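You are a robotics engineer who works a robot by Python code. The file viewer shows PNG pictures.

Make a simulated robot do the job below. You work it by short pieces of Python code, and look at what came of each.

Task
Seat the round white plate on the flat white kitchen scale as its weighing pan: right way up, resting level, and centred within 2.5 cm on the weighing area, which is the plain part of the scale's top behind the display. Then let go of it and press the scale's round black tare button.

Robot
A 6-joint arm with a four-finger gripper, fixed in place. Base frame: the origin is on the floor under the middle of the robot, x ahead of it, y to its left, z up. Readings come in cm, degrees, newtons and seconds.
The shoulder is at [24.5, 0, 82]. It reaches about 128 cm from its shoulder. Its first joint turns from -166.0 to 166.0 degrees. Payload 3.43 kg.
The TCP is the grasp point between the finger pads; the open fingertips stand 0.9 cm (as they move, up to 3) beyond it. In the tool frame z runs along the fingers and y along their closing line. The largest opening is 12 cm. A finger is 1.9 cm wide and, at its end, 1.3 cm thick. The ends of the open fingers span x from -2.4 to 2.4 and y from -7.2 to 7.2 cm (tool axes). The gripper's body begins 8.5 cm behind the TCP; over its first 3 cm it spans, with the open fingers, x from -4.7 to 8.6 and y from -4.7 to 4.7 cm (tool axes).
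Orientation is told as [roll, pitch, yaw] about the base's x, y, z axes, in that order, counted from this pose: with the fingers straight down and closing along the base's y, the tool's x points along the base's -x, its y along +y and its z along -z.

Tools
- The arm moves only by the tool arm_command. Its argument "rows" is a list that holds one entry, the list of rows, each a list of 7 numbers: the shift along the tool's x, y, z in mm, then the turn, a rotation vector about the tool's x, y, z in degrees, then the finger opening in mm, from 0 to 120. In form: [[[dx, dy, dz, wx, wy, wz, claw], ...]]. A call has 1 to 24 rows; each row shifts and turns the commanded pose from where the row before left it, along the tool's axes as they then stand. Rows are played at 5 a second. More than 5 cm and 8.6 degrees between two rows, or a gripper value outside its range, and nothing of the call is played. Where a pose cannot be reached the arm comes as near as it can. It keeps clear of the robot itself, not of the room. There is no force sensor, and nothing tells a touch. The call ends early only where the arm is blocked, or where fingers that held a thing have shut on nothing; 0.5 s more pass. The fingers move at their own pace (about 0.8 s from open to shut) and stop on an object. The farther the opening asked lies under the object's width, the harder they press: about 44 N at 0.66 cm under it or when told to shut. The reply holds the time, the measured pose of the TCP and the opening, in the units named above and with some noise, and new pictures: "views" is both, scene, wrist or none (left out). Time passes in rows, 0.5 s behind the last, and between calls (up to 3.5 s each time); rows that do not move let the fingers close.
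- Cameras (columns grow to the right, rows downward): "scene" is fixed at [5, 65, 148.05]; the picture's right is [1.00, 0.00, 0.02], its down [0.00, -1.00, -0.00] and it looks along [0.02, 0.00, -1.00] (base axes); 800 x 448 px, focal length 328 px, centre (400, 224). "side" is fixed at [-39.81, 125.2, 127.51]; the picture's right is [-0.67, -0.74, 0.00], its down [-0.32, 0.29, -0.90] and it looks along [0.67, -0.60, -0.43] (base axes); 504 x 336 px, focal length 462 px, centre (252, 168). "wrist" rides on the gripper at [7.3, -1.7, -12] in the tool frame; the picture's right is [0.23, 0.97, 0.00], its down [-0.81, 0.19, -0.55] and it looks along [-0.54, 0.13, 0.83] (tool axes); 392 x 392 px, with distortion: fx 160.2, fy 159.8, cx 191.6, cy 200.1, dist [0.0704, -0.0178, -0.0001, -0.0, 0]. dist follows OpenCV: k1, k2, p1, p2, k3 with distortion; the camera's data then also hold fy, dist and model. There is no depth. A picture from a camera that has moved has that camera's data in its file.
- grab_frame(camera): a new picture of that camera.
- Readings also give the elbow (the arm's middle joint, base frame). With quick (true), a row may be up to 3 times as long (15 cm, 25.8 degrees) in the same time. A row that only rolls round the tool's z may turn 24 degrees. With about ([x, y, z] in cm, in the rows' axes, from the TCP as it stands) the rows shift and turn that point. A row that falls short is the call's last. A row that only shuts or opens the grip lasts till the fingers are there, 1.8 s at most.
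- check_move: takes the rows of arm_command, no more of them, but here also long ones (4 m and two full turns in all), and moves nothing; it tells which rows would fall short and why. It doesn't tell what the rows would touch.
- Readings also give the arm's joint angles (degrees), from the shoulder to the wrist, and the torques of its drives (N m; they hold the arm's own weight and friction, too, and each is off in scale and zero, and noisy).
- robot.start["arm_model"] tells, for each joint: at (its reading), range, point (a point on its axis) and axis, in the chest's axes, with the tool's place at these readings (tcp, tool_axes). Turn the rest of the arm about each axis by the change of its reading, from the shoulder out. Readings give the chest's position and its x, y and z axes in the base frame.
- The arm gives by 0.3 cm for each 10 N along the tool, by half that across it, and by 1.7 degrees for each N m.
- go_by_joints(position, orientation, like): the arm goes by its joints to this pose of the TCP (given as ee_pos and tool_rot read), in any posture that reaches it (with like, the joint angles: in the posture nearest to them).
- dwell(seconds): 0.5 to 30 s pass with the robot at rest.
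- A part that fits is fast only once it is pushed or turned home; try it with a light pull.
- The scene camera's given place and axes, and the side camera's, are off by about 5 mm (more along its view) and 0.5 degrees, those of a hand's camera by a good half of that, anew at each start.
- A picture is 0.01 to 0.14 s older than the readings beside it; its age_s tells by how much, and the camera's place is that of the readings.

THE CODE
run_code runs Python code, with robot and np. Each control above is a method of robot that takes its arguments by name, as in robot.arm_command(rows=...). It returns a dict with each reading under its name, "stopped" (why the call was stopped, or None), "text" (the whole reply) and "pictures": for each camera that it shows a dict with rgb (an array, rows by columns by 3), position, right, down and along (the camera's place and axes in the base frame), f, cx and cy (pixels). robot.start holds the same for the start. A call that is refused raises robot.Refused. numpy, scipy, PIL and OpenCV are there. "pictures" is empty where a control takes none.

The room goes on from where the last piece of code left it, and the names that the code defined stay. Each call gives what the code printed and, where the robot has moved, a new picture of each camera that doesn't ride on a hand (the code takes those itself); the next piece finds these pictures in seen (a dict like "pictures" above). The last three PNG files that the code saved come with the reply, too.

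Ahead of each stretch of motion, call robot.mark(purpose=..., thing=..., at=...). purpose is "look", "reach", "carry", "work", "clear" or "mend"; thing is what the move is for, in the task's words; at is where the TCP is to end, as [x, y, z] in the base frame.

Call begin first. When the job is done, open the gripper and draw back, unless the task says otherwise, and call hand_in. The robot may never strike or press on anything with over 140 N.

Request:
begin()

```text
The code runs in /workdir/runs/start0.
time_s: 0.0
ee_pos: [39.94, 39.99, 97.5]
tool_rot: [0.1, 0.1, 0.0]
opening: 11.96
joint angles: [-70.9, -12.9, 0.0, 100.8, -0.7, 89.7, 70.9]
joint torques: [1.05, -11.57, -0.3, -16.05, 0.14, -0.19, 0.26]
elbow: [20.96, -10.69, 130.94]
chest position: [25.51, 0.09, 81.71]
chest axes: [[0.9999, 0.0, -0.0132], [0.0, 1.0, 0.0], [0.0132, 0.0, 0.9999]]
at 0 s; pictures: scene, side
```

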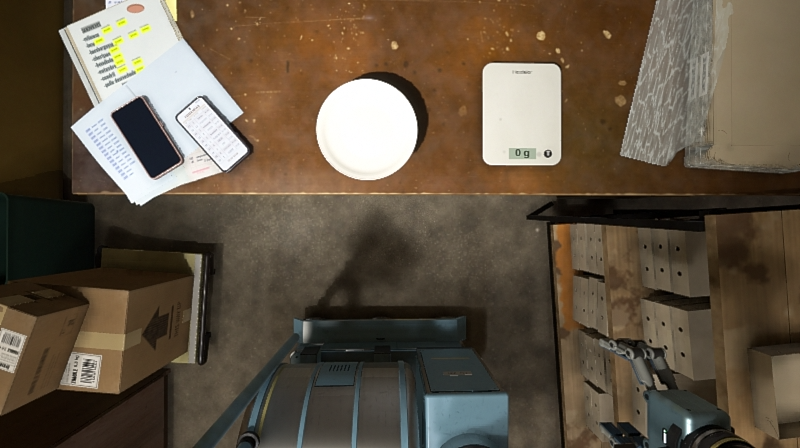

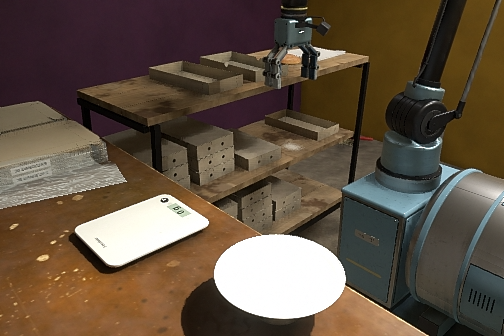

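```python
import numpy as np, cv2
from PIL import Image
s=robot.start
for k,v in s.items():
    if k!='pictures': print(k,v)
for c,p in s['pictures'].items():
    print(c,{k:(v if k!='rgb' else v.shape) for k,v in p.items()})
def crop(p,box,sc,name):
    im=Image.fromarray(p['rgb']).crop(box); im=im.resize((im.width*sc,im.height*sc),Image.BICUBIC); im.save(name)
crop(s['pictures']['scene'],(300,40,600,210),4,'a.png')
crop(s['pictures']['side'],(50,170,370,336),4,'b.png')
w=robot.grab_frame(camera='wrist')
print(w.keys())
Image.fromarray(w['pictures']['wrist']['rgb']).resize((784,784),Image.BICUBIC).save('c.png')
print({k:(v if k!='rgb' else v.shape) for k,v in w['pictures']['wrist'].items()})
```

```text
stopped None
text time_s: 0.0
ee_pos: [39.94, 39.99, 97.5]
tool_rot: [0.1, 0.1, 0.0]
opening: 11.96
joint angles: [-70.9, -12.9, 0.0, 100.8, -0.7, 89.7, 70.9]
joint torques: [1.05, -11.57, -0.3, -16.05, 0.14, -0.19, 0.26]
elbow: [20.96, -10.69, 130.94]
chest position: [25.51, 0.09, 81.71]
chest axes: [[0.9999, 0.0, -0.0132], [0.0, 1.0, 0.0], [0.0132, 0.0, 0.9999]]
time_s 0.0
ee_pos [39.94, 39.99, 97.5]
tool_rot [0.1, 0.1, 0.0]
opening 11.96
joint angles [-70.9, -12.9, 0.0, 100.8, -0.7, 89.7, 70.9]
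joint torques [1.05, -11.57, -0.3, -16.05, 0.14, -0.19, 0.26]
elbow [20.96, -10.69, 130.94]
chest position [25.51, 0.09, 81.71]
chest axes [[0.9999, 0.0, -0.0132], [0.0, 1.0, 0.0], [0.0132, 0.0, 0.9999]]
arm_model {'at': [-70.87, -12.85, 0.0, 100.82, -0.67, 89.66, 70.89], 'range': [[-164.0, 164.0], [-52.0, 84.0], [0.0, 0.0], [28.0, 167.0], [-164.0, 164.0], [-115.0, 115.0], [-172.0, 172.0]], 'point': [[-0.88, 0.0, -15.66], [-1.09, 0.0, 0.34], [-2.37, -3.14, 14.9], [-5.36, -10.47, 48.86], [8.97, 30.52, 40.76], [12.25, 39.97, 40.8], [12.42, 39.98, 34.3]], 'axis': [[0.0132, 0.0, -0.9999], [0.0, 0.0, 0.0], [0.0, 0.0, 0.0], [0.0, 0.0, 0.0], [0.3277, 0.9448, 0.0044], [-0.9445, 0.3277, -0.0242], [0.0263, 0.0018, -0.9997]], 'slides': [False, False, False, False, False, False, False], 'tcp': [12.89, 40.01, 16.51], 'tool_axes': [[-0.9997, 0.0003, -0.0263], [0.0003, 1.0, 0.0018], [0.0263, 0.0018, -0.9997]]}
scene {'position': array([  5.  ,  65.  , 148.05]), 'right': array([0.9998, 0.    , 0.0195]), 'down': array([ 0.e+00, -1.e+00, -3.e-04]), 'along': array([ 1.950e-02,  3.000e-04, -9.998e-01]), 'f': 327.9, 'cx': 400.0, 'cy': 224.0, 'age_s': 0.07, 'rgb': (448, 800, 3)}
wrist {'position': array([ 32.78,  38.25, 109.4 ]), 'right': array([-0.2289,  0.9734,  0.0019]), 'down': array([0.8107, 0.1896, 0.5539]), 'along': array([ 0.5389,  0.1283, -0.8326]), 'f': 160.2, 'cx': 191.6, 'cy': 200.1, 'fy': 159.8, 'dist': array([ 0.0704, -0.0178, -0.0001, -0.    ,  0.    ]), 'model': 'radial', 'age_s': 0.033, 'rgb': (392, 392, 3)}
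side {'position': array([-39.81, 125.2 , 127.51]), 'right': array([-0.6691, -0.7432,  0.    ]), 'down': array([-0.3185,  0.2868, -0.9035]), 'along': array([ 0.6714, -0.6045, -0.4286]), 'f': 461.6, 'cx': 252.0, 'cy': 168.0, 'age_s': 0.056, 'rgb': (336, 504, 3)}
dict_keys(['stopped', 'text', 'taken', 'pictures'])
{'position': array([ 32.78,  38.25, 109.4 ]), 'right': array([-0.2289,  0.9734,  0.0019]), 'down': array([0.8107, 0.1896, 0.5539]), 'along': array([ 0.5389,  0.1283, -0.8326]), 'f': 160.2, 'cx': 191.6, 'cy': 200.1, 'fy': 159.8, 'dist': array([ 0.0704, -0.0178, -0.0001, -0.    ,  0.    ]), 'model': 'radial', 'age_s': 0.033, 'rgb': (392, 392, 3)}
at 0 s; pictures: a.png, b.png, c.png
```

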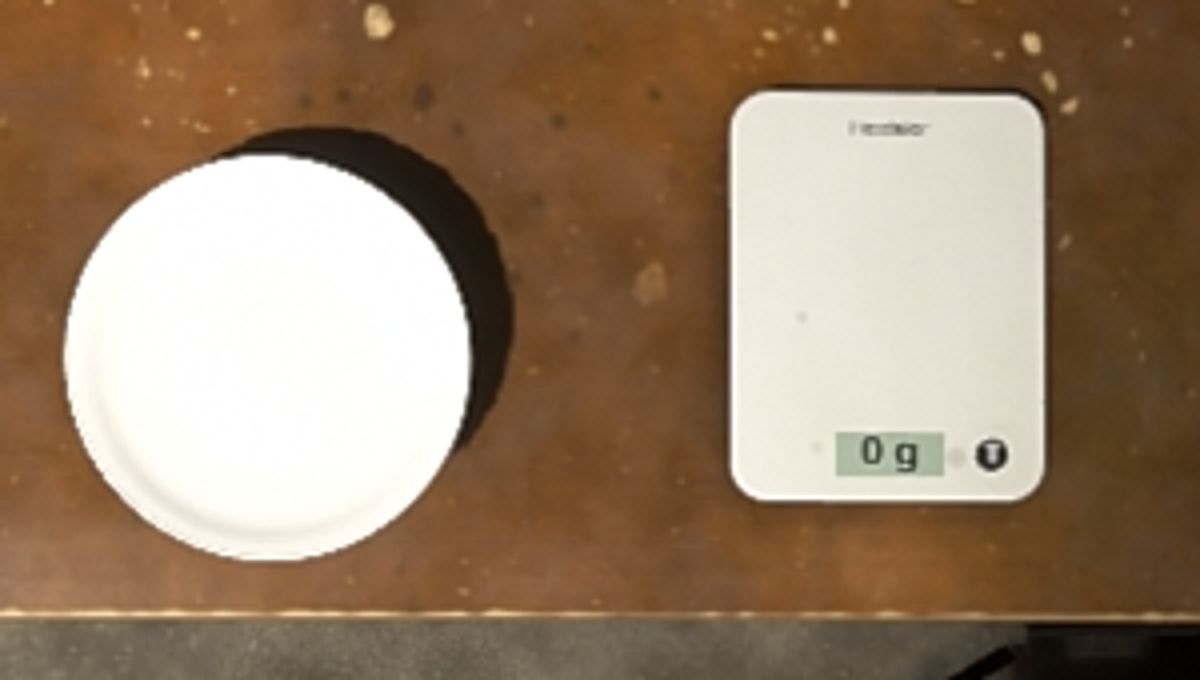

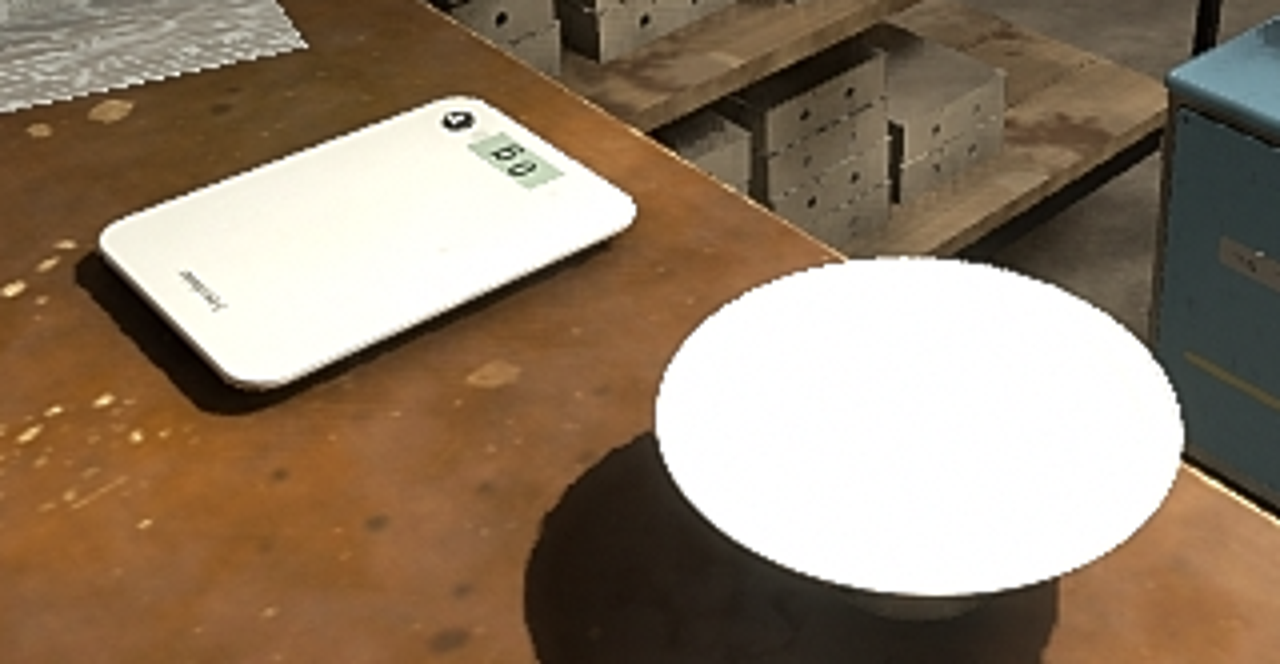

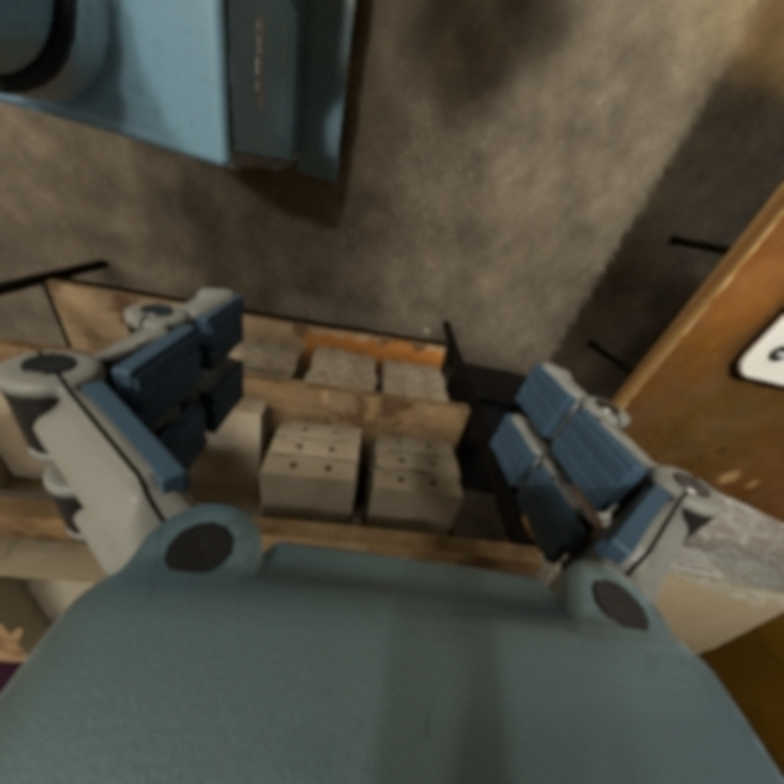

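```python
from scipy.optimize import least_squares
P=s['pictures']
def ray(p,u,v):
    if 'dist' in p:
        K=np.array([[p['f'],0,p['cx']],[0,p['fy'],p['cy']],[0,0,1]])
        x,y=cv2.undistortPoints(np.array([[[u,v]]],float),K,np.array(p['dist']))[0,0]
    else:
        x=(u-p['cx'])/p['f'];y=(v-p['cy'])/p['f']
    d=p['along']+x*p['right']+y*p['down']
    return np.array(p['position']),d/np.linalg.norm(d)
def proj(p,X):
    X=np.atleast_2d(X)-p['position']
    c=np.stack([X@p['right'],X@p['down'],X@p['along']],1)
    x=c[:,0]/c[:,2];y=c[:,1]/c[:,2]
    if 'dist' in p:
        r2=x*x+y*y;k=p['dist'];m=1+k[0]*r2+k[1]*r2*r2
        return np.stack([p['cx']+p['f']*x*m,p['cy']+p['fy']*y*m],1)
    return np.stack([p['cx']+p['f']*x,p['cy']+p['f']*y],1)
def onz(p,u,v,z):
    o,d=ray(p,u,v);return o+d*(z-o[2])/d[2]
def tri(*obs):
    A=np.zeros((3,3));b=np.zeros(3);R=[]
    for p,u,v in obs:
        o,d=ray(p,u,v);M=np.eye(3)-np.outer(d,d);A+=M;b+=M@o;R.append((o,M))
    X=np.linalg.solve(A,b)
    return X,[np.linalg.norm(M@(X-o)) for o,M in R]
def avg(cam,n=8):
    fr=[robot.grab_frame(camera=cam)['pictures'][cam] for i in range(n)]
    p=dict(fr[0]);p['f32']=np.mean([f['rgb'].astype(float) for f in fr],0);p['rgb']=p['f32'].round().astype(np.uint8);return p
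sc=avg('scene');sd=avg('side')
def A(u,v):return (sc,300+u/4-.5,40+v/4-.5)
def B(u,v):return (sd,50+u/4-.5,170+v/4-.5)
print('button',tri(A(991,454),B(457,121)))
print('disp',tri(A(890,454),B(516,160)))
print('logo',tri(A(889,128),B(203,291)))
print('spot',tri(A(651,284),B(493,374)))
print('spot',tri(A(1031,43),B(12,290)))
print('spot',tri(A(829,36),B(104,401)))
print('spot',tri(A(1070,105),B(65,244)))
def gam(p,box,scl,name,g=0.45):
    a=(255*(p['f32']/255)**g).astype(np.uint8)
    im=Image.fromarray(a).crop(box); im.resize((im.width*scl,im.height*scl),Image.BICUBIC).save(name)
gam(sd,(170,220,370,336),6,'a.png')
gam(sc,(305,60,440,195),7,'b.png',5)
gam(sc,(470,55,575,175),8,'c.png',1.5)
```

```text
button (array([38.30502281, 80.49163579, 78.00754379]), [np.float64(0.22798718962209977), np.float64(0.22798718962209485)])
disp (array([32.77630201, 80.42882872, 77.98022394]), [np.float64(0.16698571497766357), np.float64(0.1669857149776657)])
logo (array([32.7150914 , 98.0018288 , 77.86780246]), [np.float64(0.1053151382552895), np.float64(0.10531513825528338)])
spot (array([20.26407207, 90.17128819, 76.10528071]), [np.float64(0.19174348177224507), np.float64(0.19174348177223252)])
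spot (array([ 41.50389294, 103.79786517,  76.01184684]), [np.float64(0.2488450506779305), np.float64(0.24884505067793394)])
spot (array([ 30.18167454, 104.02807261,  76.03171857]), [np.float64(0.22071077830852268), np.float64(0.22071077830851807)])
spot (array([ 43.63850995, 100.32086203,  76.10554108]), [np.float64(0.24300722896764018), np.float64(0.24300722896764168)])
at 0 s; pictures: a.png, b.png, c.png
```

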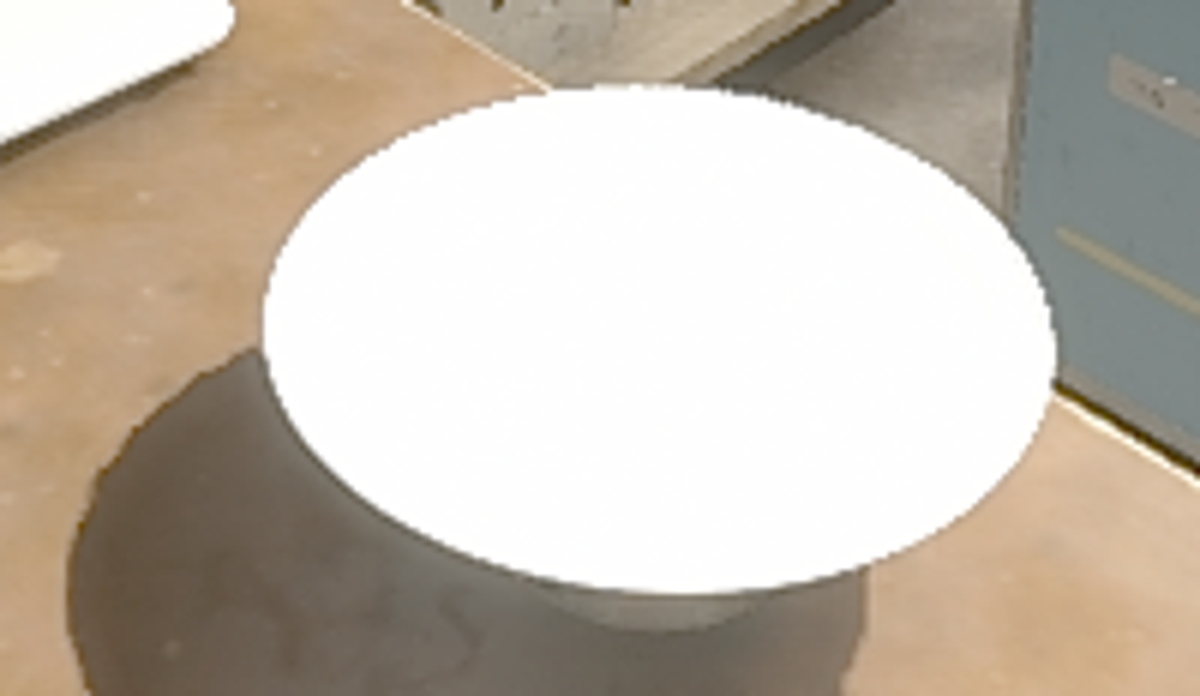

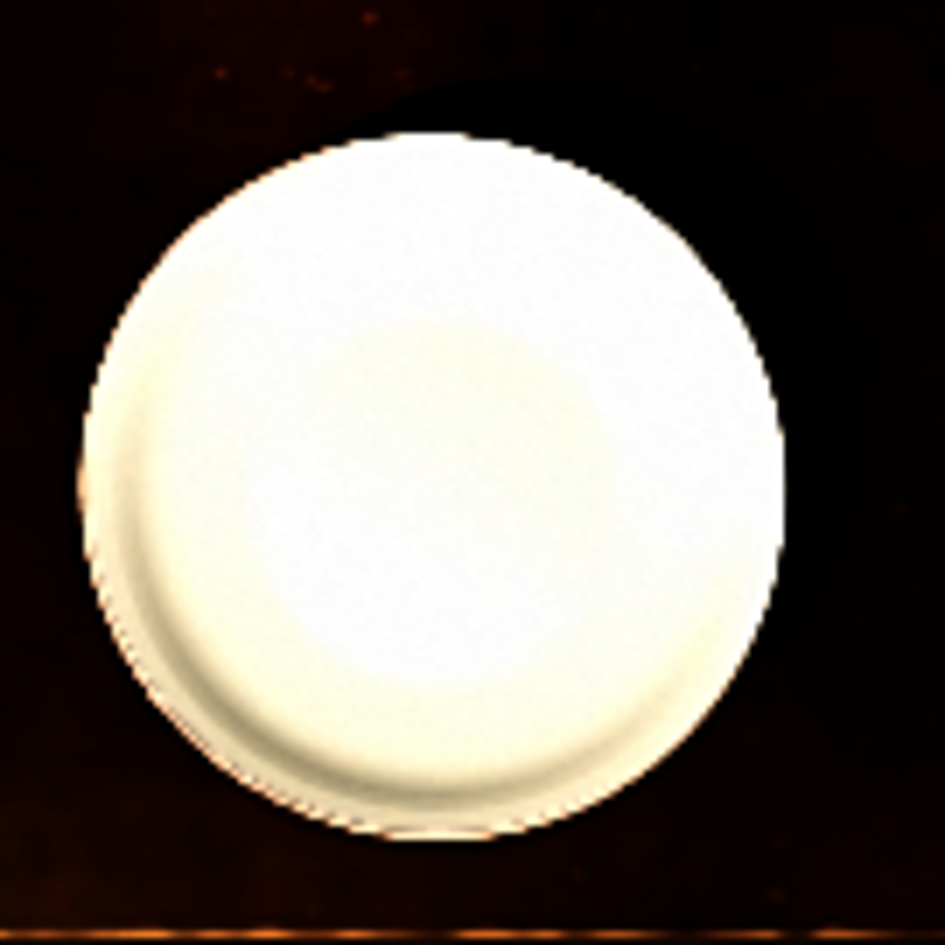

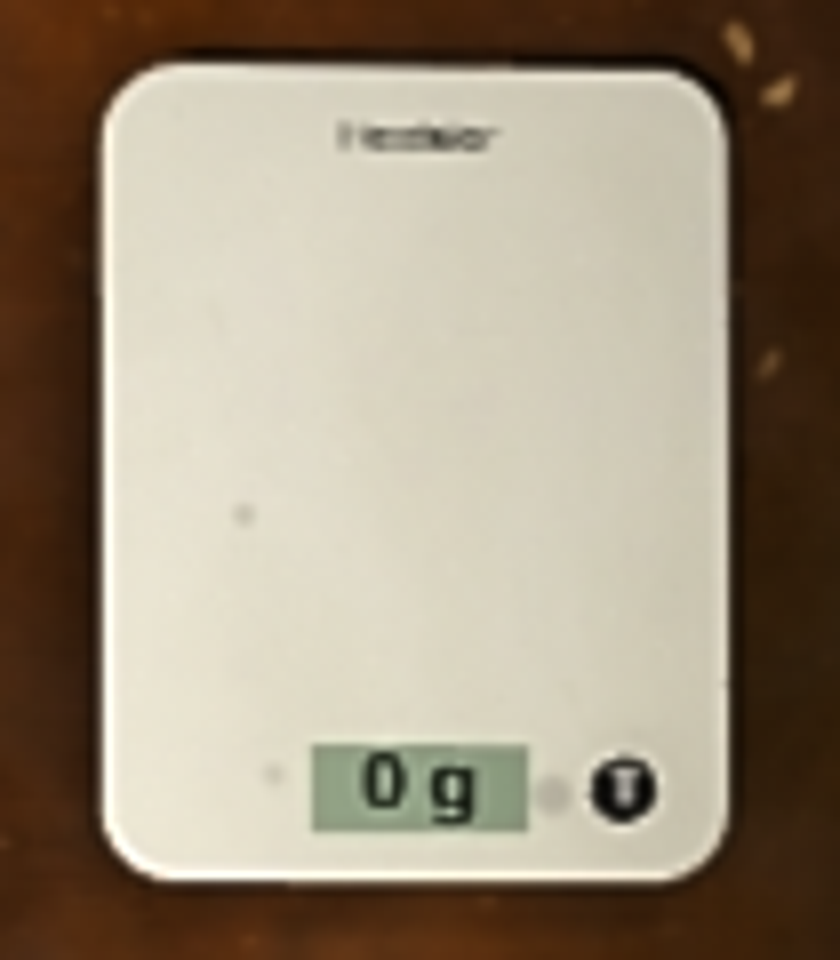

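```python
def contour(p,seed,th=190):
    g=p['rgb'].min(2).astype(np.float32)
    S=4
    G=cv2.resize(g,None,fx=S,fy=S,interpolation=cv2.INTER_LINEAR)
    m=(G>th).astype(np.uint8)
    m=cv2.morphologyEx(m,cv2.MORPH_OPEN,cv2.getStructuringElement(cv2.MORPH_ELLIPSE,(15,15)))
    n,l=cv2.connectedComponents(m)
    mm=(l==l[seed[1]*S,seed[0]*S]).astype(np.uint8)
    c=max(cv2.findContours(mm,cv2.RETR_EXTERNAL,cv2.CHAIN_APPROX_NONE)[0],key=len)[:,0,:]
    return (c+.5)/S-.5
c1=contour(sc,(366,128),160);c2=contour(sd,(280,275),170)
def pts(p,c,z): return np.array([onz(p,u,v,z) for u,v in c])
def circ(Q):
    r=least_squares(lambda q:np.hypot(Q[:,0]-q[0],Q[:,1]-q[1])-q[2],[Q[:,0].mean(),Q[:,1].mean(),10]);return r.x.round(2),r.fun.std().round(3)
for z in [79,80,81,82,82.5,83,84]:
    print(z,circ(pts(sc,c1[::8],z)),circ(pts(sd,c2[::8],z)))
s1=contour(sc,(520,110),130);s2=contour(sd,(140,230),150)
for z in [77.5,78]:
  for p,c in[(sc,s1),(sd,s2)]:
    print(z,cv2.minAreaRect(pts(p,c[::2],z)[:,:2].astype(np.float32)))
# pedestal
ped=[(170+u/6-.5,220+v/6-.5) for u,v in [(545,595),(570,610),(600,622),(640,631),(680,631),(720,622),(750,608),(770,595)]]
Q=pts(sd,ped,76.05);print(Q,circ(Q))
print('disp',[onz(sc,470+u/8-.5,55+v/8-.5,77.95).round(2) for u,v in[(312,745),(528,745),(528,832),(623,790),(590,790),(657,790)]])
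print('table edge',onz(sc,300,193,76),onz(sc,550,194,76))
```

```text
79 (array([-0.69, 84.97, 10.61]), np.float64(0.037)) (array([ 3.45, 80.2 , 10.91]), np.float64(0.051))
80 (array([-0.61, 84.68, 10.46]), np.float64(0.037)) (array([ 2.55, 81.13, 10.68]), np.float64(0.05))
81 (array([-0.53, 84.39, 10.3 ]), np.float64(0.036)) (array([ 1.66, 82.06, 10.46]), np.float64(0.049))
82 (array([-0.44, 84.11, 10.15]), np.float64(0.035)) (array([ 0.77, 82.99, 10.23]), np.float64(0.048))
82.5 (array([-0.4 , 83.96, 10.07]), np.float64(0.035)) (array([ 0.33, 83.45, 10.12]), np.float64(0.048))
83 (array([-0.36, 83.82, 10.  ]), np.float64(0.035)) (array([-0.12, 83.91, 10.01]), np.float64(0.047))
84 (array([-0.28, 83.53,  9.84]), np.float64(0.034)) (array([-1.01, 84.84,  9.78]), np.float64(0.046))
77.5 ((32.68647766113281, 88.92868041992188), (22.12174415588379, 17.09052085876465), 89.99534606933594)
77.5 ((33.26696014404297, 88.80369567871094), (17.72846031188965, 22.15858268737793), 0.07831951975822449)
78 ((32.49024963378906, 88.75908660888672), (21.964954376220703, 16.969396591186523), 89.9953384399414)
78 ((32.53633499145508, 89.16758728027344), (17.551210403442383, 21.93703842163086), 0.07832570374011993)
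[[-0.30924278 87.90818126 76.05      ]
 [-1.12316571 87.79449421 76.05      ]
 [-1.9362374  87.51607275 76.05      ]
 [-2.83626172 86.98052998 76.05      ]
 [-3.51261    86.22927898 76.05      ]
 [-3.9734171  85.253284   76.05      ]
 [-4.14716508 84.33083054 76.05      ]
 [-4.17545601 83.61380125 76.05      ]] (array([-0.31, 84.02,  3.87]), np.float64(0.016))
disp [array([29.72, 81.46, 77.95]), array([35.58, 81.49, 77.95]), array([35.58, 79.14, 77.95]), array([38.17, 80.28, 77.95]), array([37.27, 80.28, 77.95]), array([39.09, 80.29, 77.95])]
table edge [-15.44686603  71.79444089  76.        ] [39.67533161 71.67462221 76.        ]
at 0 s; pictures: none, as the robot has not moved
```

```python
gam(sd,(245,0,345,100),9,'a.png',0.7)
gam(sc,(585,320,765,448),6,'b.png',0.7)
w0=avg('wrist')
gam(w0,(0,120,392,330),3,'c.png',0.7)
print(proj(sd,[s['ee_pos']]),proj(sc,[s['ee_pos']]),proj(w0,[s['ee_pos']]))
# radial brightness profile on the shaded side
from scipy.ndimage import map_coordinates
for r in np.arange(3,10.3,0.2):
    a=np.radians(np.arange(215,255,1.));X=np.stack([-0.36+r*np.cos(a),83.82+r*np.sin(a),0*a+83],1);uv=proj(sc,X)
    print(round(r,1),[map_coordinates(sc['f32'][:,:,k],[uv[:,1],uv[:,0]],order=1).mean().round(1) for k in range(3)])
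```

```text
[[291.01872535  79.04115493]] [[617.3502737  384.22565992]] [[191.9685528  194.88065019]]
3.0 [np.float64(254.7), np.float64(254.7), np.float64(254.6)]
3.2 [np.float64(254.8), np.float64(254.7), np.float64(254.7)]
3.4 [np.float64(254.8), np.float64(254.7), np.float64(254.7)]
3.6 [np.float64(254.8), np.float64(254.8), np.float64(254.8)]
3.8 [np.float64(254.8), np.float64(254.7), np.float64(254.7)]
4.0 [np.float64(254.7), np.float64(254.7), np.float64(254.7)]
4.2 [np.float64(254.8), np.float64(254.7), np.float64(254.7)]
4.4 [np.float64(254.7), np.float64(254.7), np.float64(254.7)]
4.6 [np.float64(254.8), np.float64(254.7), np.float64(254.8)]
4.8 [np.float64(254.8), np.float64(254.7), np.float64(254.8)]
5.0 [np.float64(254.8), np.float64(254.8), np.float64(254.7)]
5.2 [np.float64(254.8), np.float64(254.8), np.float64(254.4)]
5.4 [np.float64(254.8), np.float64(254.7), np.float64(253.3)]
5.6 [np.float64(254.7), np.float64(254.7), np.float64(251.9)]
5.8 [np.float64(254.6), np.float64(254.7), np.float64(250.8)]
6.0 [np.float64(254.7), np.float64(254.7), np.float64(250.3)]
6.2 [np.float64(254.7), np.float64(254.8), np.float64(250.1)]
6.4 [np.float64(254.6), np.float64(254.7), np.float64(249.8)]
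6.6 [np.float64(254.7), np.float64(254.7), np.float64(249.8)]
6.8 [np.float64(254.7), np.float64(254.7), np.float64(249.5)]
7.0 [np.float64(254.8), np.float64(254.7), np.float64(249.3)]
7.2 [np.float64(254.8), np.float64(254.7), np.float64(248.7)]
7.4 [np.float64(254.8), np.float64(254.7), np.float64(248.0)]
7.6 [np.float64(254.9), np.float64(254.4), np.float64(246.7)]
7.8 [np.float64(254.7), np.float64(252.8), np.float64(244.0)]
8.0 [np.float64(253.2), np.float64(249.8), np.float64(239.7)]
8.2 [np.float64(248.5), np.float64(244.4), np.float64(233.0)]
8.4 [np.float64(242.0), np.float64(237.5), np.float64(225.3)]
8.6 [np.float64(236.0), np.float64(231.4), np.float64(218.8)]
8.8 [np.float64(236.8), np.float64(232.2), np.float64(219.6)]
9.0 [np.float64(241.4), np.float64(236.9), np.float64(224.6)]
9.2 [np.float64(248.8), np.float64(244.5), np.float64(232.7)]
9.4 [np.float64(251.0), np.float64(246.7), np.float64(235.5)]
9.6 [np.float64(249.3), np.float64(243.9), np.float64(233.2)]
9.8 [np.float64(248.5), np.float64(239.6), np.float64(227.9)]
10.0 [np.float64(197.4), np.float64(177.4), np.float64(160.5)]
10.2 [np.float64(131.8), np.float64(99.4), np.float64(74.3)]
at 0 s; pictures: a.png, b.png, c.png
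```

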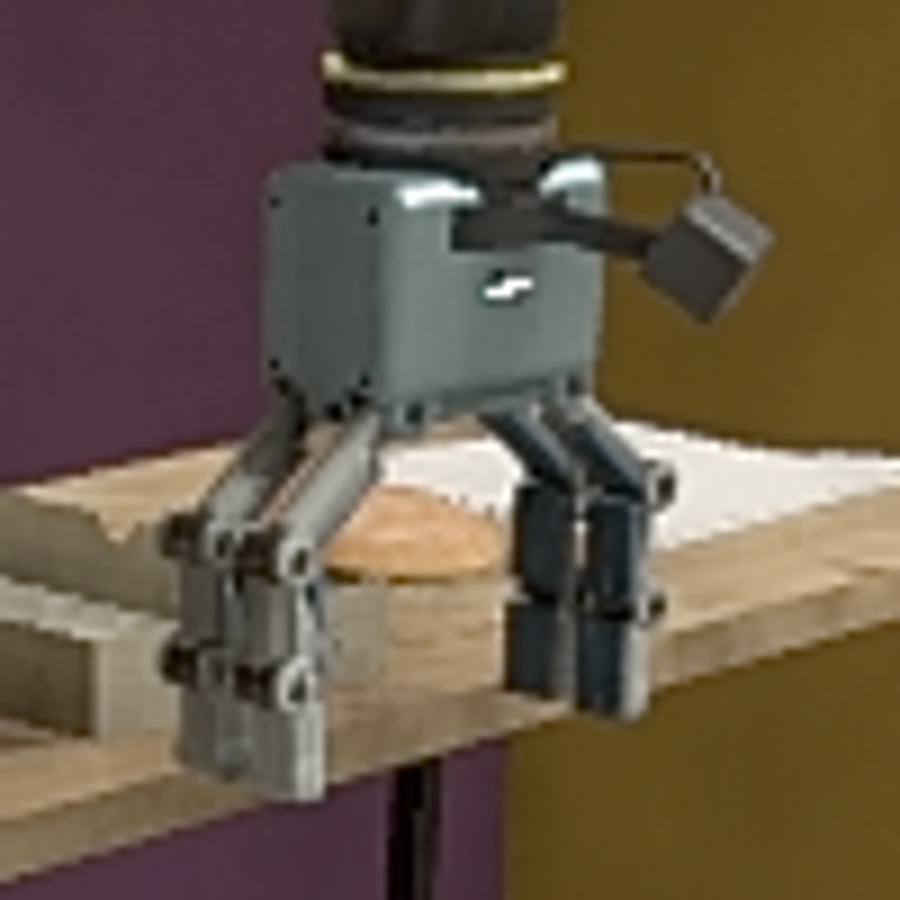

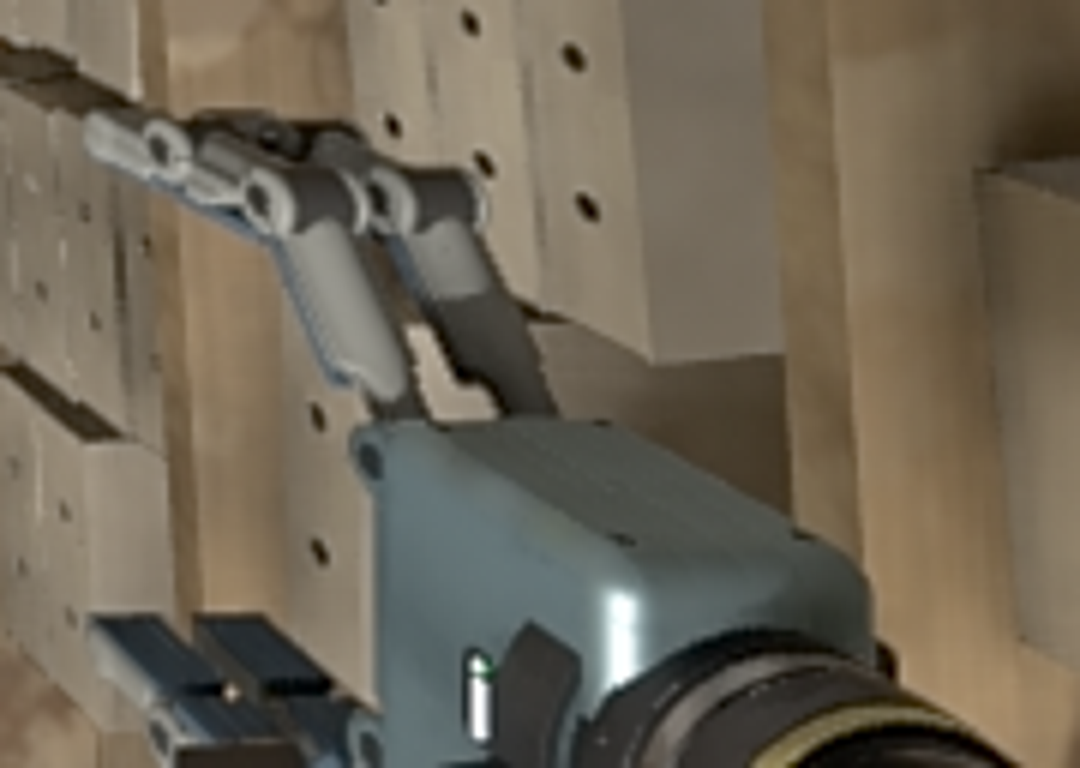

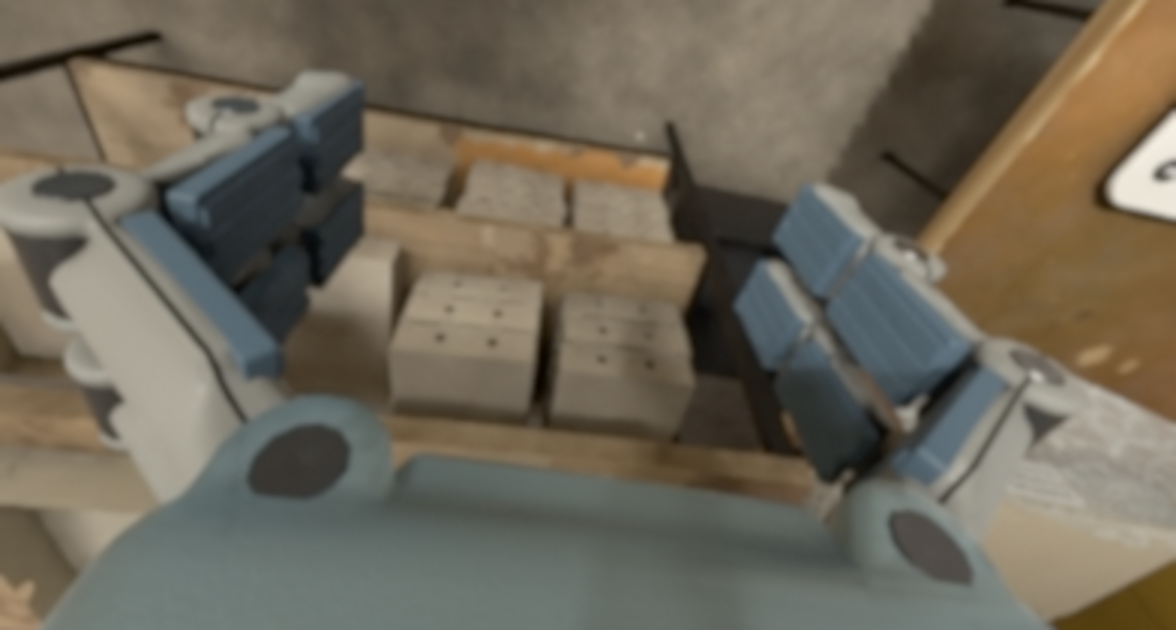

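```python
from scipy.spatial.transform import Rotation as Rot, Slerp
R0=np.diag([-1.,1,-1])
def RR(r,p,y): return Rot.from_euler('xyz',[r,p,y],degrees=True).as_matrix()@R0
def rpy(R): return Rot.from_matrix(R@R0.T).as_euler('xyz',degrees=True)
cmd={'p':np.array([39.97,40,97.5]),'R':RR(0,0,0),'g':120.}
def ik(p,R,sgn=1):
    W=p-24.5*R[:,2]-np.array([24.5,0,82]);az=np.arctan2(W[1],W[0]);h=np.hypot(W[0],W[1]);D=np.hypot(h,W[2]);a,b=49.8,54.0
    if D>a+b: return None
    e=np.arctan2(W[2],h)+np.arccos((a*a+D*D-b*b)/(2*a*D))
    E=a*np.array([np.cos(e)*np.cos(az),np.cos(e)*np.sin(az),np.sin(e)]);f=(W-E)/b
    l=np.array([-np.sin(az),np.cos(az),0]);z=R[:,2]
    ax=sgn*np.cross(f,z);j6=sgn*np.arctan2(np.linalg.norm(ax),f@z);ax/=np.linalg.norm(ax)
    j5=np.arctan2(np.cross(l,ax)@f,l@ax);j7=np.arctan2(np.cross(ax,R[:,1])@z,ax@R[:,1])
    return np.degrees([-az,np.pi/2-e,j5,j6,j7]).round(0),round(D,1)
def rows_for(poses):
    p,R=cmd['p'].copy(),cmd['R'].copy();rows=[]
    for q,Q,g in poses:
        d=R.T@(q-p)*10;w=Rot.from_matrix(R.T@Q).as_rotvec(degrees=True)
        rows.append([float(x) for x in (*d,*w,g)]);p,R=q,Q
    return rows
def ease(n,a=0.25):
    t=(np.arange(n)+.5)/n;v=np.minimum(1,np.minimum(t,1-t)/a) if a>0 else t*0+1
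    return np.cumsum(v)/v.sum()
def path(ctrl,R1,g1,n,a=0.25,frm=None):
    f=frm or cmd
    C=[f['p']]+[np.array(c,float) for c in ctrl];sl=Slerp([0,1],Rot.from_matrix([f['R'],R1]));out=[]
    for t in ease(n,a):
        t=min(t,1);c=list(C)
        while len(c)>1:c=[(1-t)*x+t*y for x,y in zip(c,c[1:])]
        out.append((c[0],sl(t).as_matrix(),f['g']+(g1-f['g'])*t))
    return out
def info(poses):
    r=np.array(rows_for(poses));print('n',len(r),'max step',np.linalg.norm(r[:,:3],axis=1).max().round(1),np.linalg.norm(r[:,3:6],axis=1).max().round(1))
    print(robot.check_move(rows=[r.tolist()])['text'])
def go(poses,views='wrist'):
    r=robot.arm_command(rows=[rows_for(poses)],views=views)
    cmd['p'],cmd['R'],cmd['g']=poses[-1]
    print(r['text']);print('stopped',r['stopped'],'cmd',cmd['p'].round(2),rpy(cmd['R']).round(1));return r
print(ik(cmd['p'],cmd['R']))
PC=np.array([-0.3,83.87,83.0])
for yaw in [0,-30]:
    d=np.array([-np.sin(np.radians(yaw)),np.cos(np.radians(yaw)),0])
    T=PC-17*d;T[2]=82.5
    ps=path([T],RR(80,0,yaw),50,15,0.2)
    print(yaw,T)
    for q,Q,g in ps: print(q.round(1),ik(q,Q))
    info(ps)
print('place front',ik(np.array([32.5,80,81]),RR(65,0,0)),'side',ik(np.array([22,91,81]),RR(65,0,-90)),'press',ik(np.array([38,79,81]),RR(25,0,0)),ik(np.array([38,79,81]),RR(10,0,-90)))
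# overlay of the fingertips
def overlay(p,X,box,scl,name,g=0.7):
    a=(255*(p['rgb']/255.)**g).astype(np.uint8)
    im=Image.fromarray(a).crop(box);im=np.array(im.resize((im.width*scl,im.height*scl),Image.BICUBIC))
    for u,v in proj(p,X):
        cv2.circle(im,(int(round((u+.5-box[0])*scl)),int(round((v+.5-box[1])*scl))),2,(255,0,0),-1)
    Image.fromarray(im).save(name)
tips=np.array([[x,y,.9] for x in(-2.4,-.5,.5,2.4) for y in(-7.2,-6,6,7.2)])
X=cmd['p']+tips@cmd['R'].T
overlay(sd,X,(245,0,345,100),8,'a.png');overlay(sc,X,(585,320,765,448),6,'b.png');overlay(w0,X,(0,120,392,330),3,'c.png')
```

```text
(array([-69., -12.,   0.,  81.,  69.]), np.float64(58.6))
0 [-0.3  66.87 82.5 ]
[39.4 40.4 97.3] (array([-70., -12.,   0.,  80.,  69.]), np.float64(58.3))
[37.7 41.5 96.7] (array([-72., -13.,   1.,  76.,  71.]), np.float64(57.2))
[34.9 43.4 95.6] (array([-75., -15.,   3.,  69.,  74.]), np.float64(55.3))
[31.6 45.6 94.4] (array([-80., -16.,   3.,  61.,  78.]), np.float64(53.1))
[28.2 47.8 93.1] (array([-84., -16.,   3.,  52.,  83.]), np.float64(51.0))
[24.9 50.1 91.9] (array([-89., -16.,   0.,  42.,  89.]), np.float64(49.0))
[21.5 52.3 90.6] (array([-95., -14.,  -5.,  32.,  98.]), np.float64(47.2))
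[18.2 54.6 89.4] (array([-100.,  -12.,  -18.,   22.,  113.]), np.float64(45.8))
[14.8 56.8 88.1] (array([-104.,   -8.,  -47.,   15.,  145.]), np.float64(44.9))
[11.4 59.  86.9] (array([-109.,   -4.,  -93.,   16., -167.]), np.float64(44.7))
[ 8.1 61.3 85.6] (array([-113.,    2., -120.,   23., -138.]), np.float64(45.1))
[ 4.7 63.5 84.4] (array([-116.,    8., -131.,   33., -124.]), np.float64(46.3))
[ 1.9 65.4 83.3] (array([-118.,   14., -136.,   42., -118.]), np.float64(48.0))
[ 0.3 66.5 82.7] (array([-120.,   18., -138.,   47., -115.]), np.float64(49.2))
[-0.3 66.9 82.5] (array([-120.,   19., -139.,   48., -115.]), np.float64(49.6))
n 15 max step 42.2 6.7
every row is in reach
-30 [-8.8        69.14756814 82.5       ]
[39.3 40.4 97.3] (array([-70., -12.,   0.,  79.,  70.]), np.float64(58.3))
[37.3 41.6 96.7] (array([-73., -13.,   0.,  76.,  74.]), np.float64(57.1))
[33.9 43.6 95.6] (array([-78., -15.,  -1.,  69.,  82.]), np.float64(55.3))
[29.8 46.1 94.4] (array([-85., -15.,  -4.,  61.,  92.]), np.float64(53.3))
[25.7 48.5 93.1] (array([-93., -15., -11.,  53., 105.]), np.float64(51.7))
[21.7 50.9 91.9] (array([-100.,  -13.,  -20.,   46.,  121.]), np.float64(50.6))
[17.6 53.4 90.6] (array([-107.,  -10.,  -34.,   42.,  139.]), np.float64(50.1))
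[13.6 55.8 89.4] (array([-113.,   -5.,  -49.,   41.,  160.]), np.float64(50.4))
[ 9.5 58.2 88.1] (array([-119.,    1.,  -64.,   43.,  179.]), np.float64(51.5))
[ 5.4 60.6 86.9] (array([-123.,    7.,  -75.,   47., -166.]), np.float64(53.5))
[ 1.4 63.1 85.6] (array([-127.,   14.,  -83.,   54., -154.]), np.float64(56.3))
[-2.7 65.5 84.4] (array([-130.,   22.,  -89.,   60., -145.]), np.float64(59.8))
[-6.1 67.5 83.3] (array([-132.,   28.,  -92.,   66., -140.]), np.float64(63.3))
[-8.1 68.7 82.7] (array([-133.,   32.,  -94.,   70., -138.]), np.float64(65.6))
[-8.8 69.1 82.5] (array([-133.,   33.,  -94.,   71., -137.]), np.float64(66.4))
n 15 max step 49.0 7.0
would fall short: row 14 (row 14: joint 6 at its end (1 is at the shoulder); short by 1.3 cm and 4.0 degrees; another posture of the arm reaches the last pose)
place front (array([-82.,  22., 158.,  19., -72.]), np.float64(59.1)) side (array([-105.,   59.,  -62.,   96., -158.]), np.float64(94.8)) press (array([-79.,  26.,   7.,  40.,  74.]), np.float64(73.1)) (array([-83.,  35., -11.,  70., 177.]), np.float64(82.8))
at 0 s; pictures: scene, side, a.png, b.png, c.png
```

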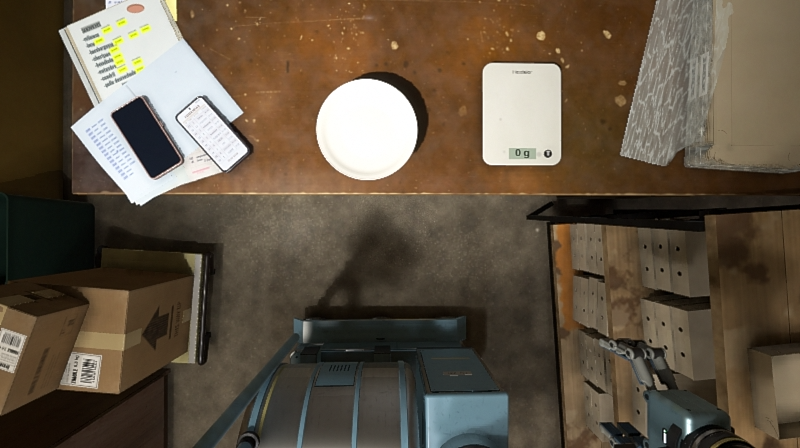

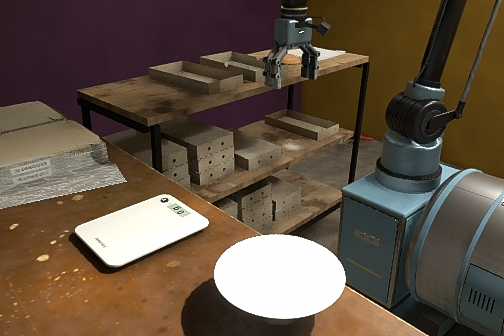

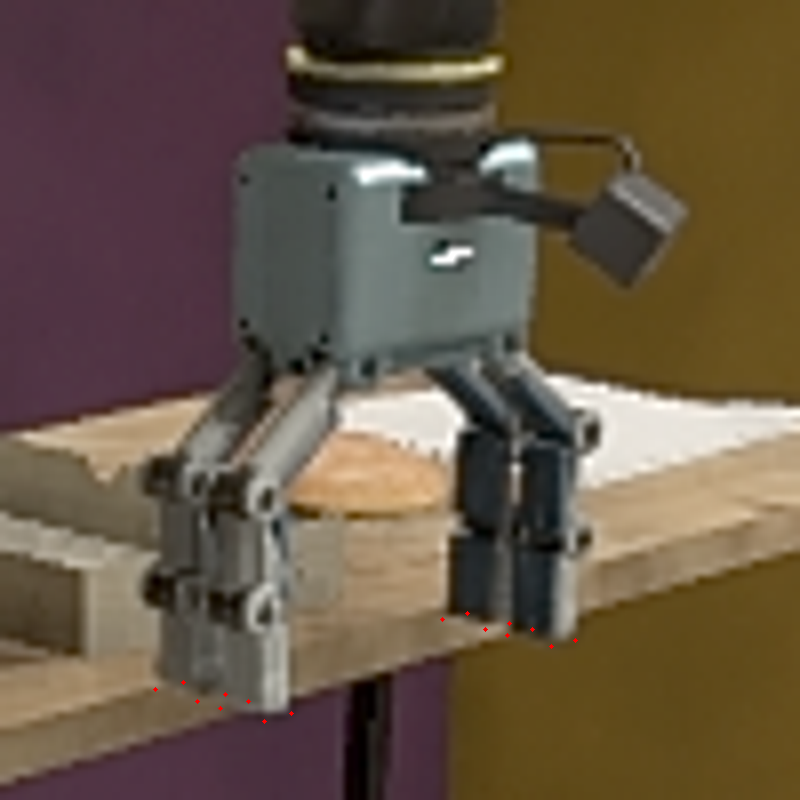

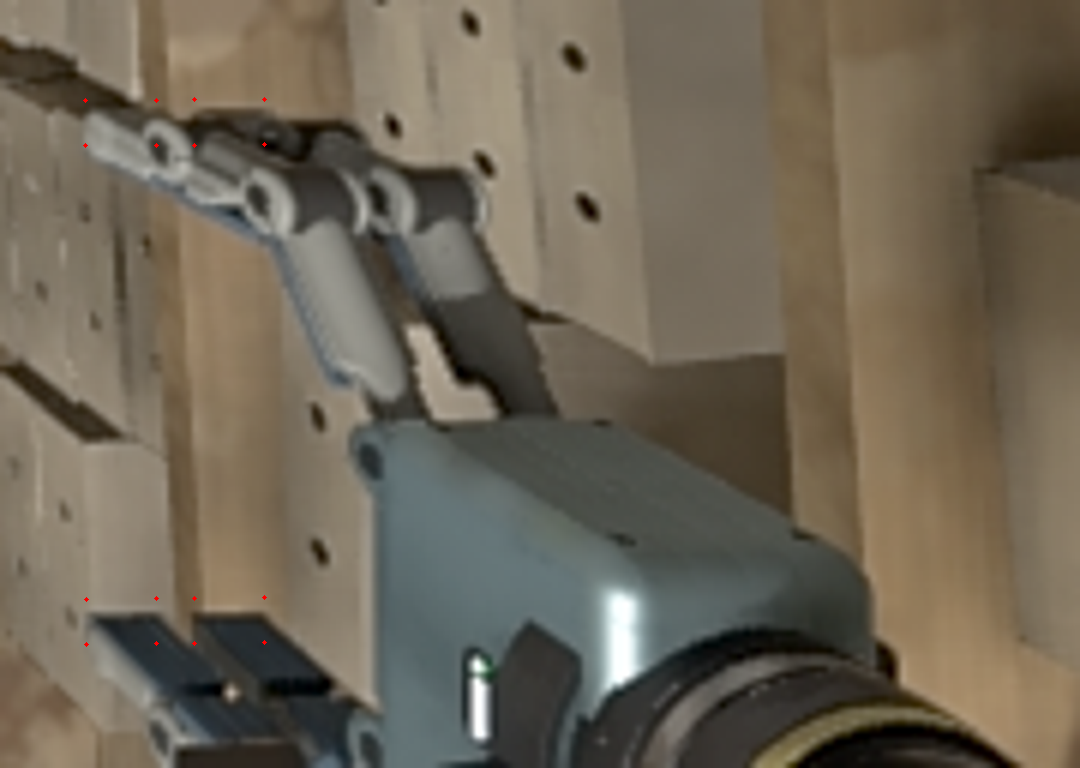

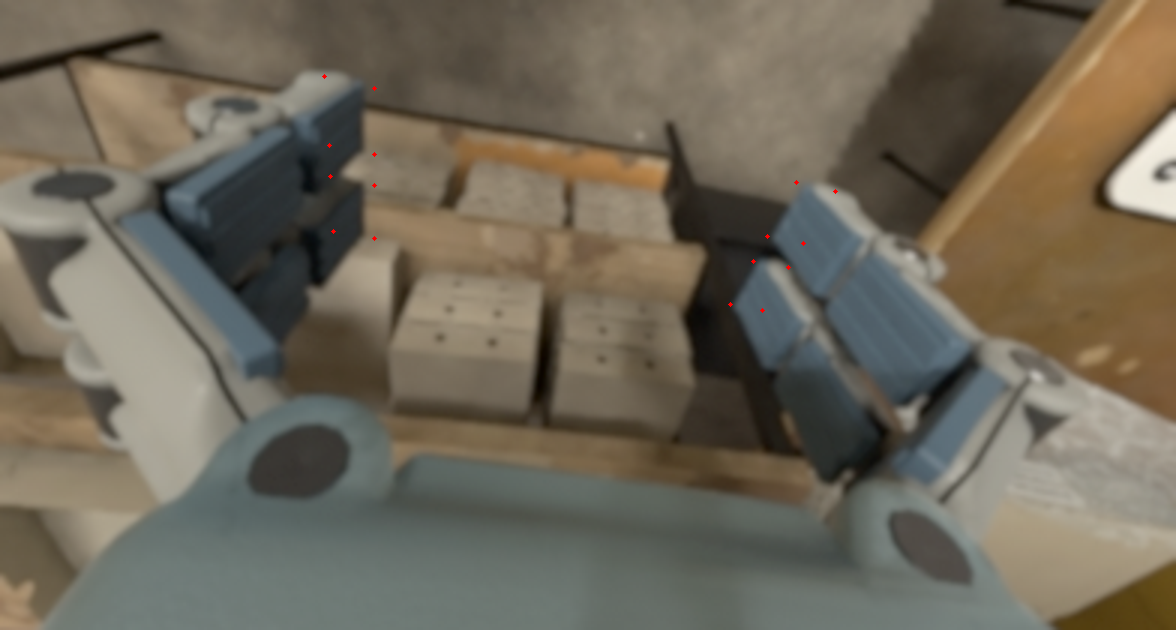

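```python
FL=np.diag([-1.,-1,1])
def G(t,yaw): return RR(90-t,0,yaw)@FL      # fingers t degrees under level, tool y pointing down
def D(yaw): return np.array([-np.sin(np.radians(yaw)),np.cos(np.radians(yaw)),0])
PC=np.array([-0.3,84.1,83.0]);YG=-35
T=PC-17*D(YG);T[2]=82.0
ps=path([[15,52,96],T-6*D(YG)+[6,0,2],T],G(14,YG),45,24,0.2)
for q,Q,g in ps: print(q.round(1),(q-24.5*Q[:,2]).round(0),ik(q,Q))
info(ps)
print('side',ik(np.array([22,91,81]),G(25,-90)))
```

```text
[39.6 40.2 97.5] [ 39.  40. 122.] (array([-70., -12.,  -1.,  81.,  69.]), np.float64(58.6))
[38.3 40.8 97.4] [ 37.  41. 122.] (array([-72., -12.,  -2.,  81.,  70.]), np.float64(58.7))
[36.3 41.8 97.2] [ 34.  42. 122.] (array([-77., -11.,  -5.,  80.,  72.]), np.float64(58.8))
[33.5 43.1 96.9] [ 30.  44. 121.] (array([-83., -10.,  -8.,  80.,  74.]), np.float64(59.1))
[30.  44.9 96.4] [ 25.  46. 120.] (array([-90.,  -8., -13.,  81.,  76.]), np.float64(59.7))
[26.3 46.8 95.7] [ 19.  48. 119.] (array([-97.,  -5., -18.,  81.,  78.]), np.float64(60.6))
[22.7 48.7 94.9] [ 13.  49. 117.] (array([-103.,   -2.,  -22.,   82.,   79.]), np.float64(61.7))
[19.2 50.6 94. ] [  8.  51. 116.] (array([-108.,    2.,  -26.,   83.,   79.]), np.float64(63.0))
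[15.8 52.4 93.1] [  3.  52. 114.] (array([-113.,    6.,  -31.,   84.,   78.]), np.float64(64.4))
[12.6 54.2 92.1] [ -2.  53. 112.] (array([-117.,   10.,  -35.,   85.,   77.]), np.float64(65.9))
[ 9.5 56.  91. ] [ -7.  53. 109.] (array([-120.,   14.,  -39.,   85.,   75.]), np.float64(67.3))
[ 6.6 57.7 89.9] [-11.  54. 107.] (array([-123.,   17.,  -43.,   86.,   72.]), np.float64(68.7))
[ 3.8 59.4 88.9] [-14.  54. 105.] (array([-126.,   21.,  -47.,   86.,   69.]), np.float64(69.9))
[ 1.3 61.  87.8] [-17.  54. 102.] (array([-128.,   24.,  -51.,   86.,   66.]), np.float64(71.0))
[-1.1 62.5 86.8] [-20.  54. 100.] (array([-130.,   27.,  -56.,   86.,   62.]), np.float64(71.9))
[-3.2 64.  85.8] [-22.  53.  97.] (array([-131.,   30.,  -60.,   85.,   58.]), np.float64(72.4))
[-5.  65.3 84.9] [-24.  53.  95.] (array([-132.,   32.,  -64.,   83.,   55.]), np.float64(72.8))
[-6.6 66.6 84. ] [-25.  53.  93.] (array([-133.,   33.,  -69.,   82.,   51.]), np.float64(72.8))
[-8.  67.7 83.3] [-25.  52.  91.] (array([-134.,   34.,  -74.,   80.,   47.]), np.float64(72.5))
[-8.9 68.7 82.7] [-25.  52.  90.] (array([-134.,   35.,  -78.,   77.,   44.]), np.float64(71.9))
[-9.5 69.4 82.4] [-25.  51.  89.] (array([-134.,   35.,  -82.,   75.,   41.]), np.float64(71.3))
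[-9.9 69.8 82.1] [-24.  51.  88.] (array([-134.,   35.,  -84.,   74.,   39.]), np.float64(70.7))
[-10.   70.1  82. ] [-24.  51.  88.] (array([-134.,   35.,  -86.,   73.,   38.]), np.float64(70.3))
[-10.1  70.2  82. ] [-24.  51.  88.] (array([-134.,   35.,  -86.,   72.,   38.]), np.float64(70.2))
n 24 max step 42.2 7.9
every row is in reach
side (array([-105.,   59.,  -62.,   96.,   22.]), np.float64(94.8))
at 0 s; pictures: scene, side
```

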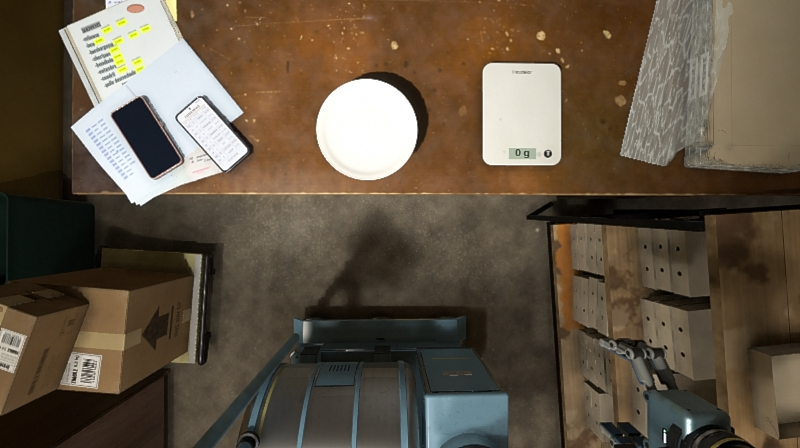

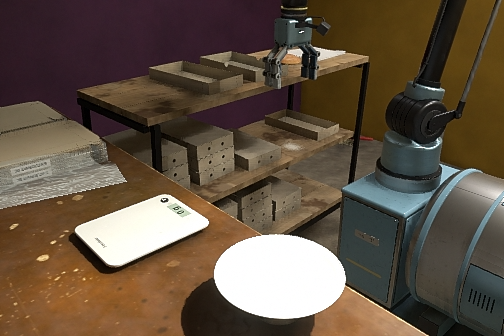

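```python
robot.mark(purpose='reach',thing='round white plate',at=[-6.5,75.2,83.2])
r=go(ps)
w1=avg('wrist');sc1=avg('scene',4);sd1=avg('side',4)
def wshow(p,name,g=0.8,box=(0,0,392,392),scl=3):
    a=(255*(p['rgb']/255.)**g).astype(np.uint8)
    im=Image.fromarray(a).crop(box);im.resize((im.width*scl,im.height*scl),Image.BICUBIC).save(name)
wshow(w1,'a.png')
```

```text
time_s: 5.1
ee_pos: [-10.04, 70.18, 82.03]
tool_rot: [-76.0, -0.2, 145.1]
opening: 4.5
joint angles: [-134.1, 39.2, 0.0, 138.4, -76.2, 79.4, -3.1]
joint torques: [0.34, -40.58, -0.28, -11.55, -1.99, -0.34, 0.22]
elbow: [2.77, 22.63, 120.51]
joints allow a turn about the tool's z of: [170.0, -170.0]
chest position: [25.5, 0.09, 81.71]
chest axes: [[0.9999, 0.0, -0.0131], [0.0, 1.0, -0.0001], [0.0131, 0.0001, 0.9999]]
stopped None cmd [-10.05  70.17  82.  ] [-76.  -0. 145.]
at 5 s; pictures: scene, side, a.png
```

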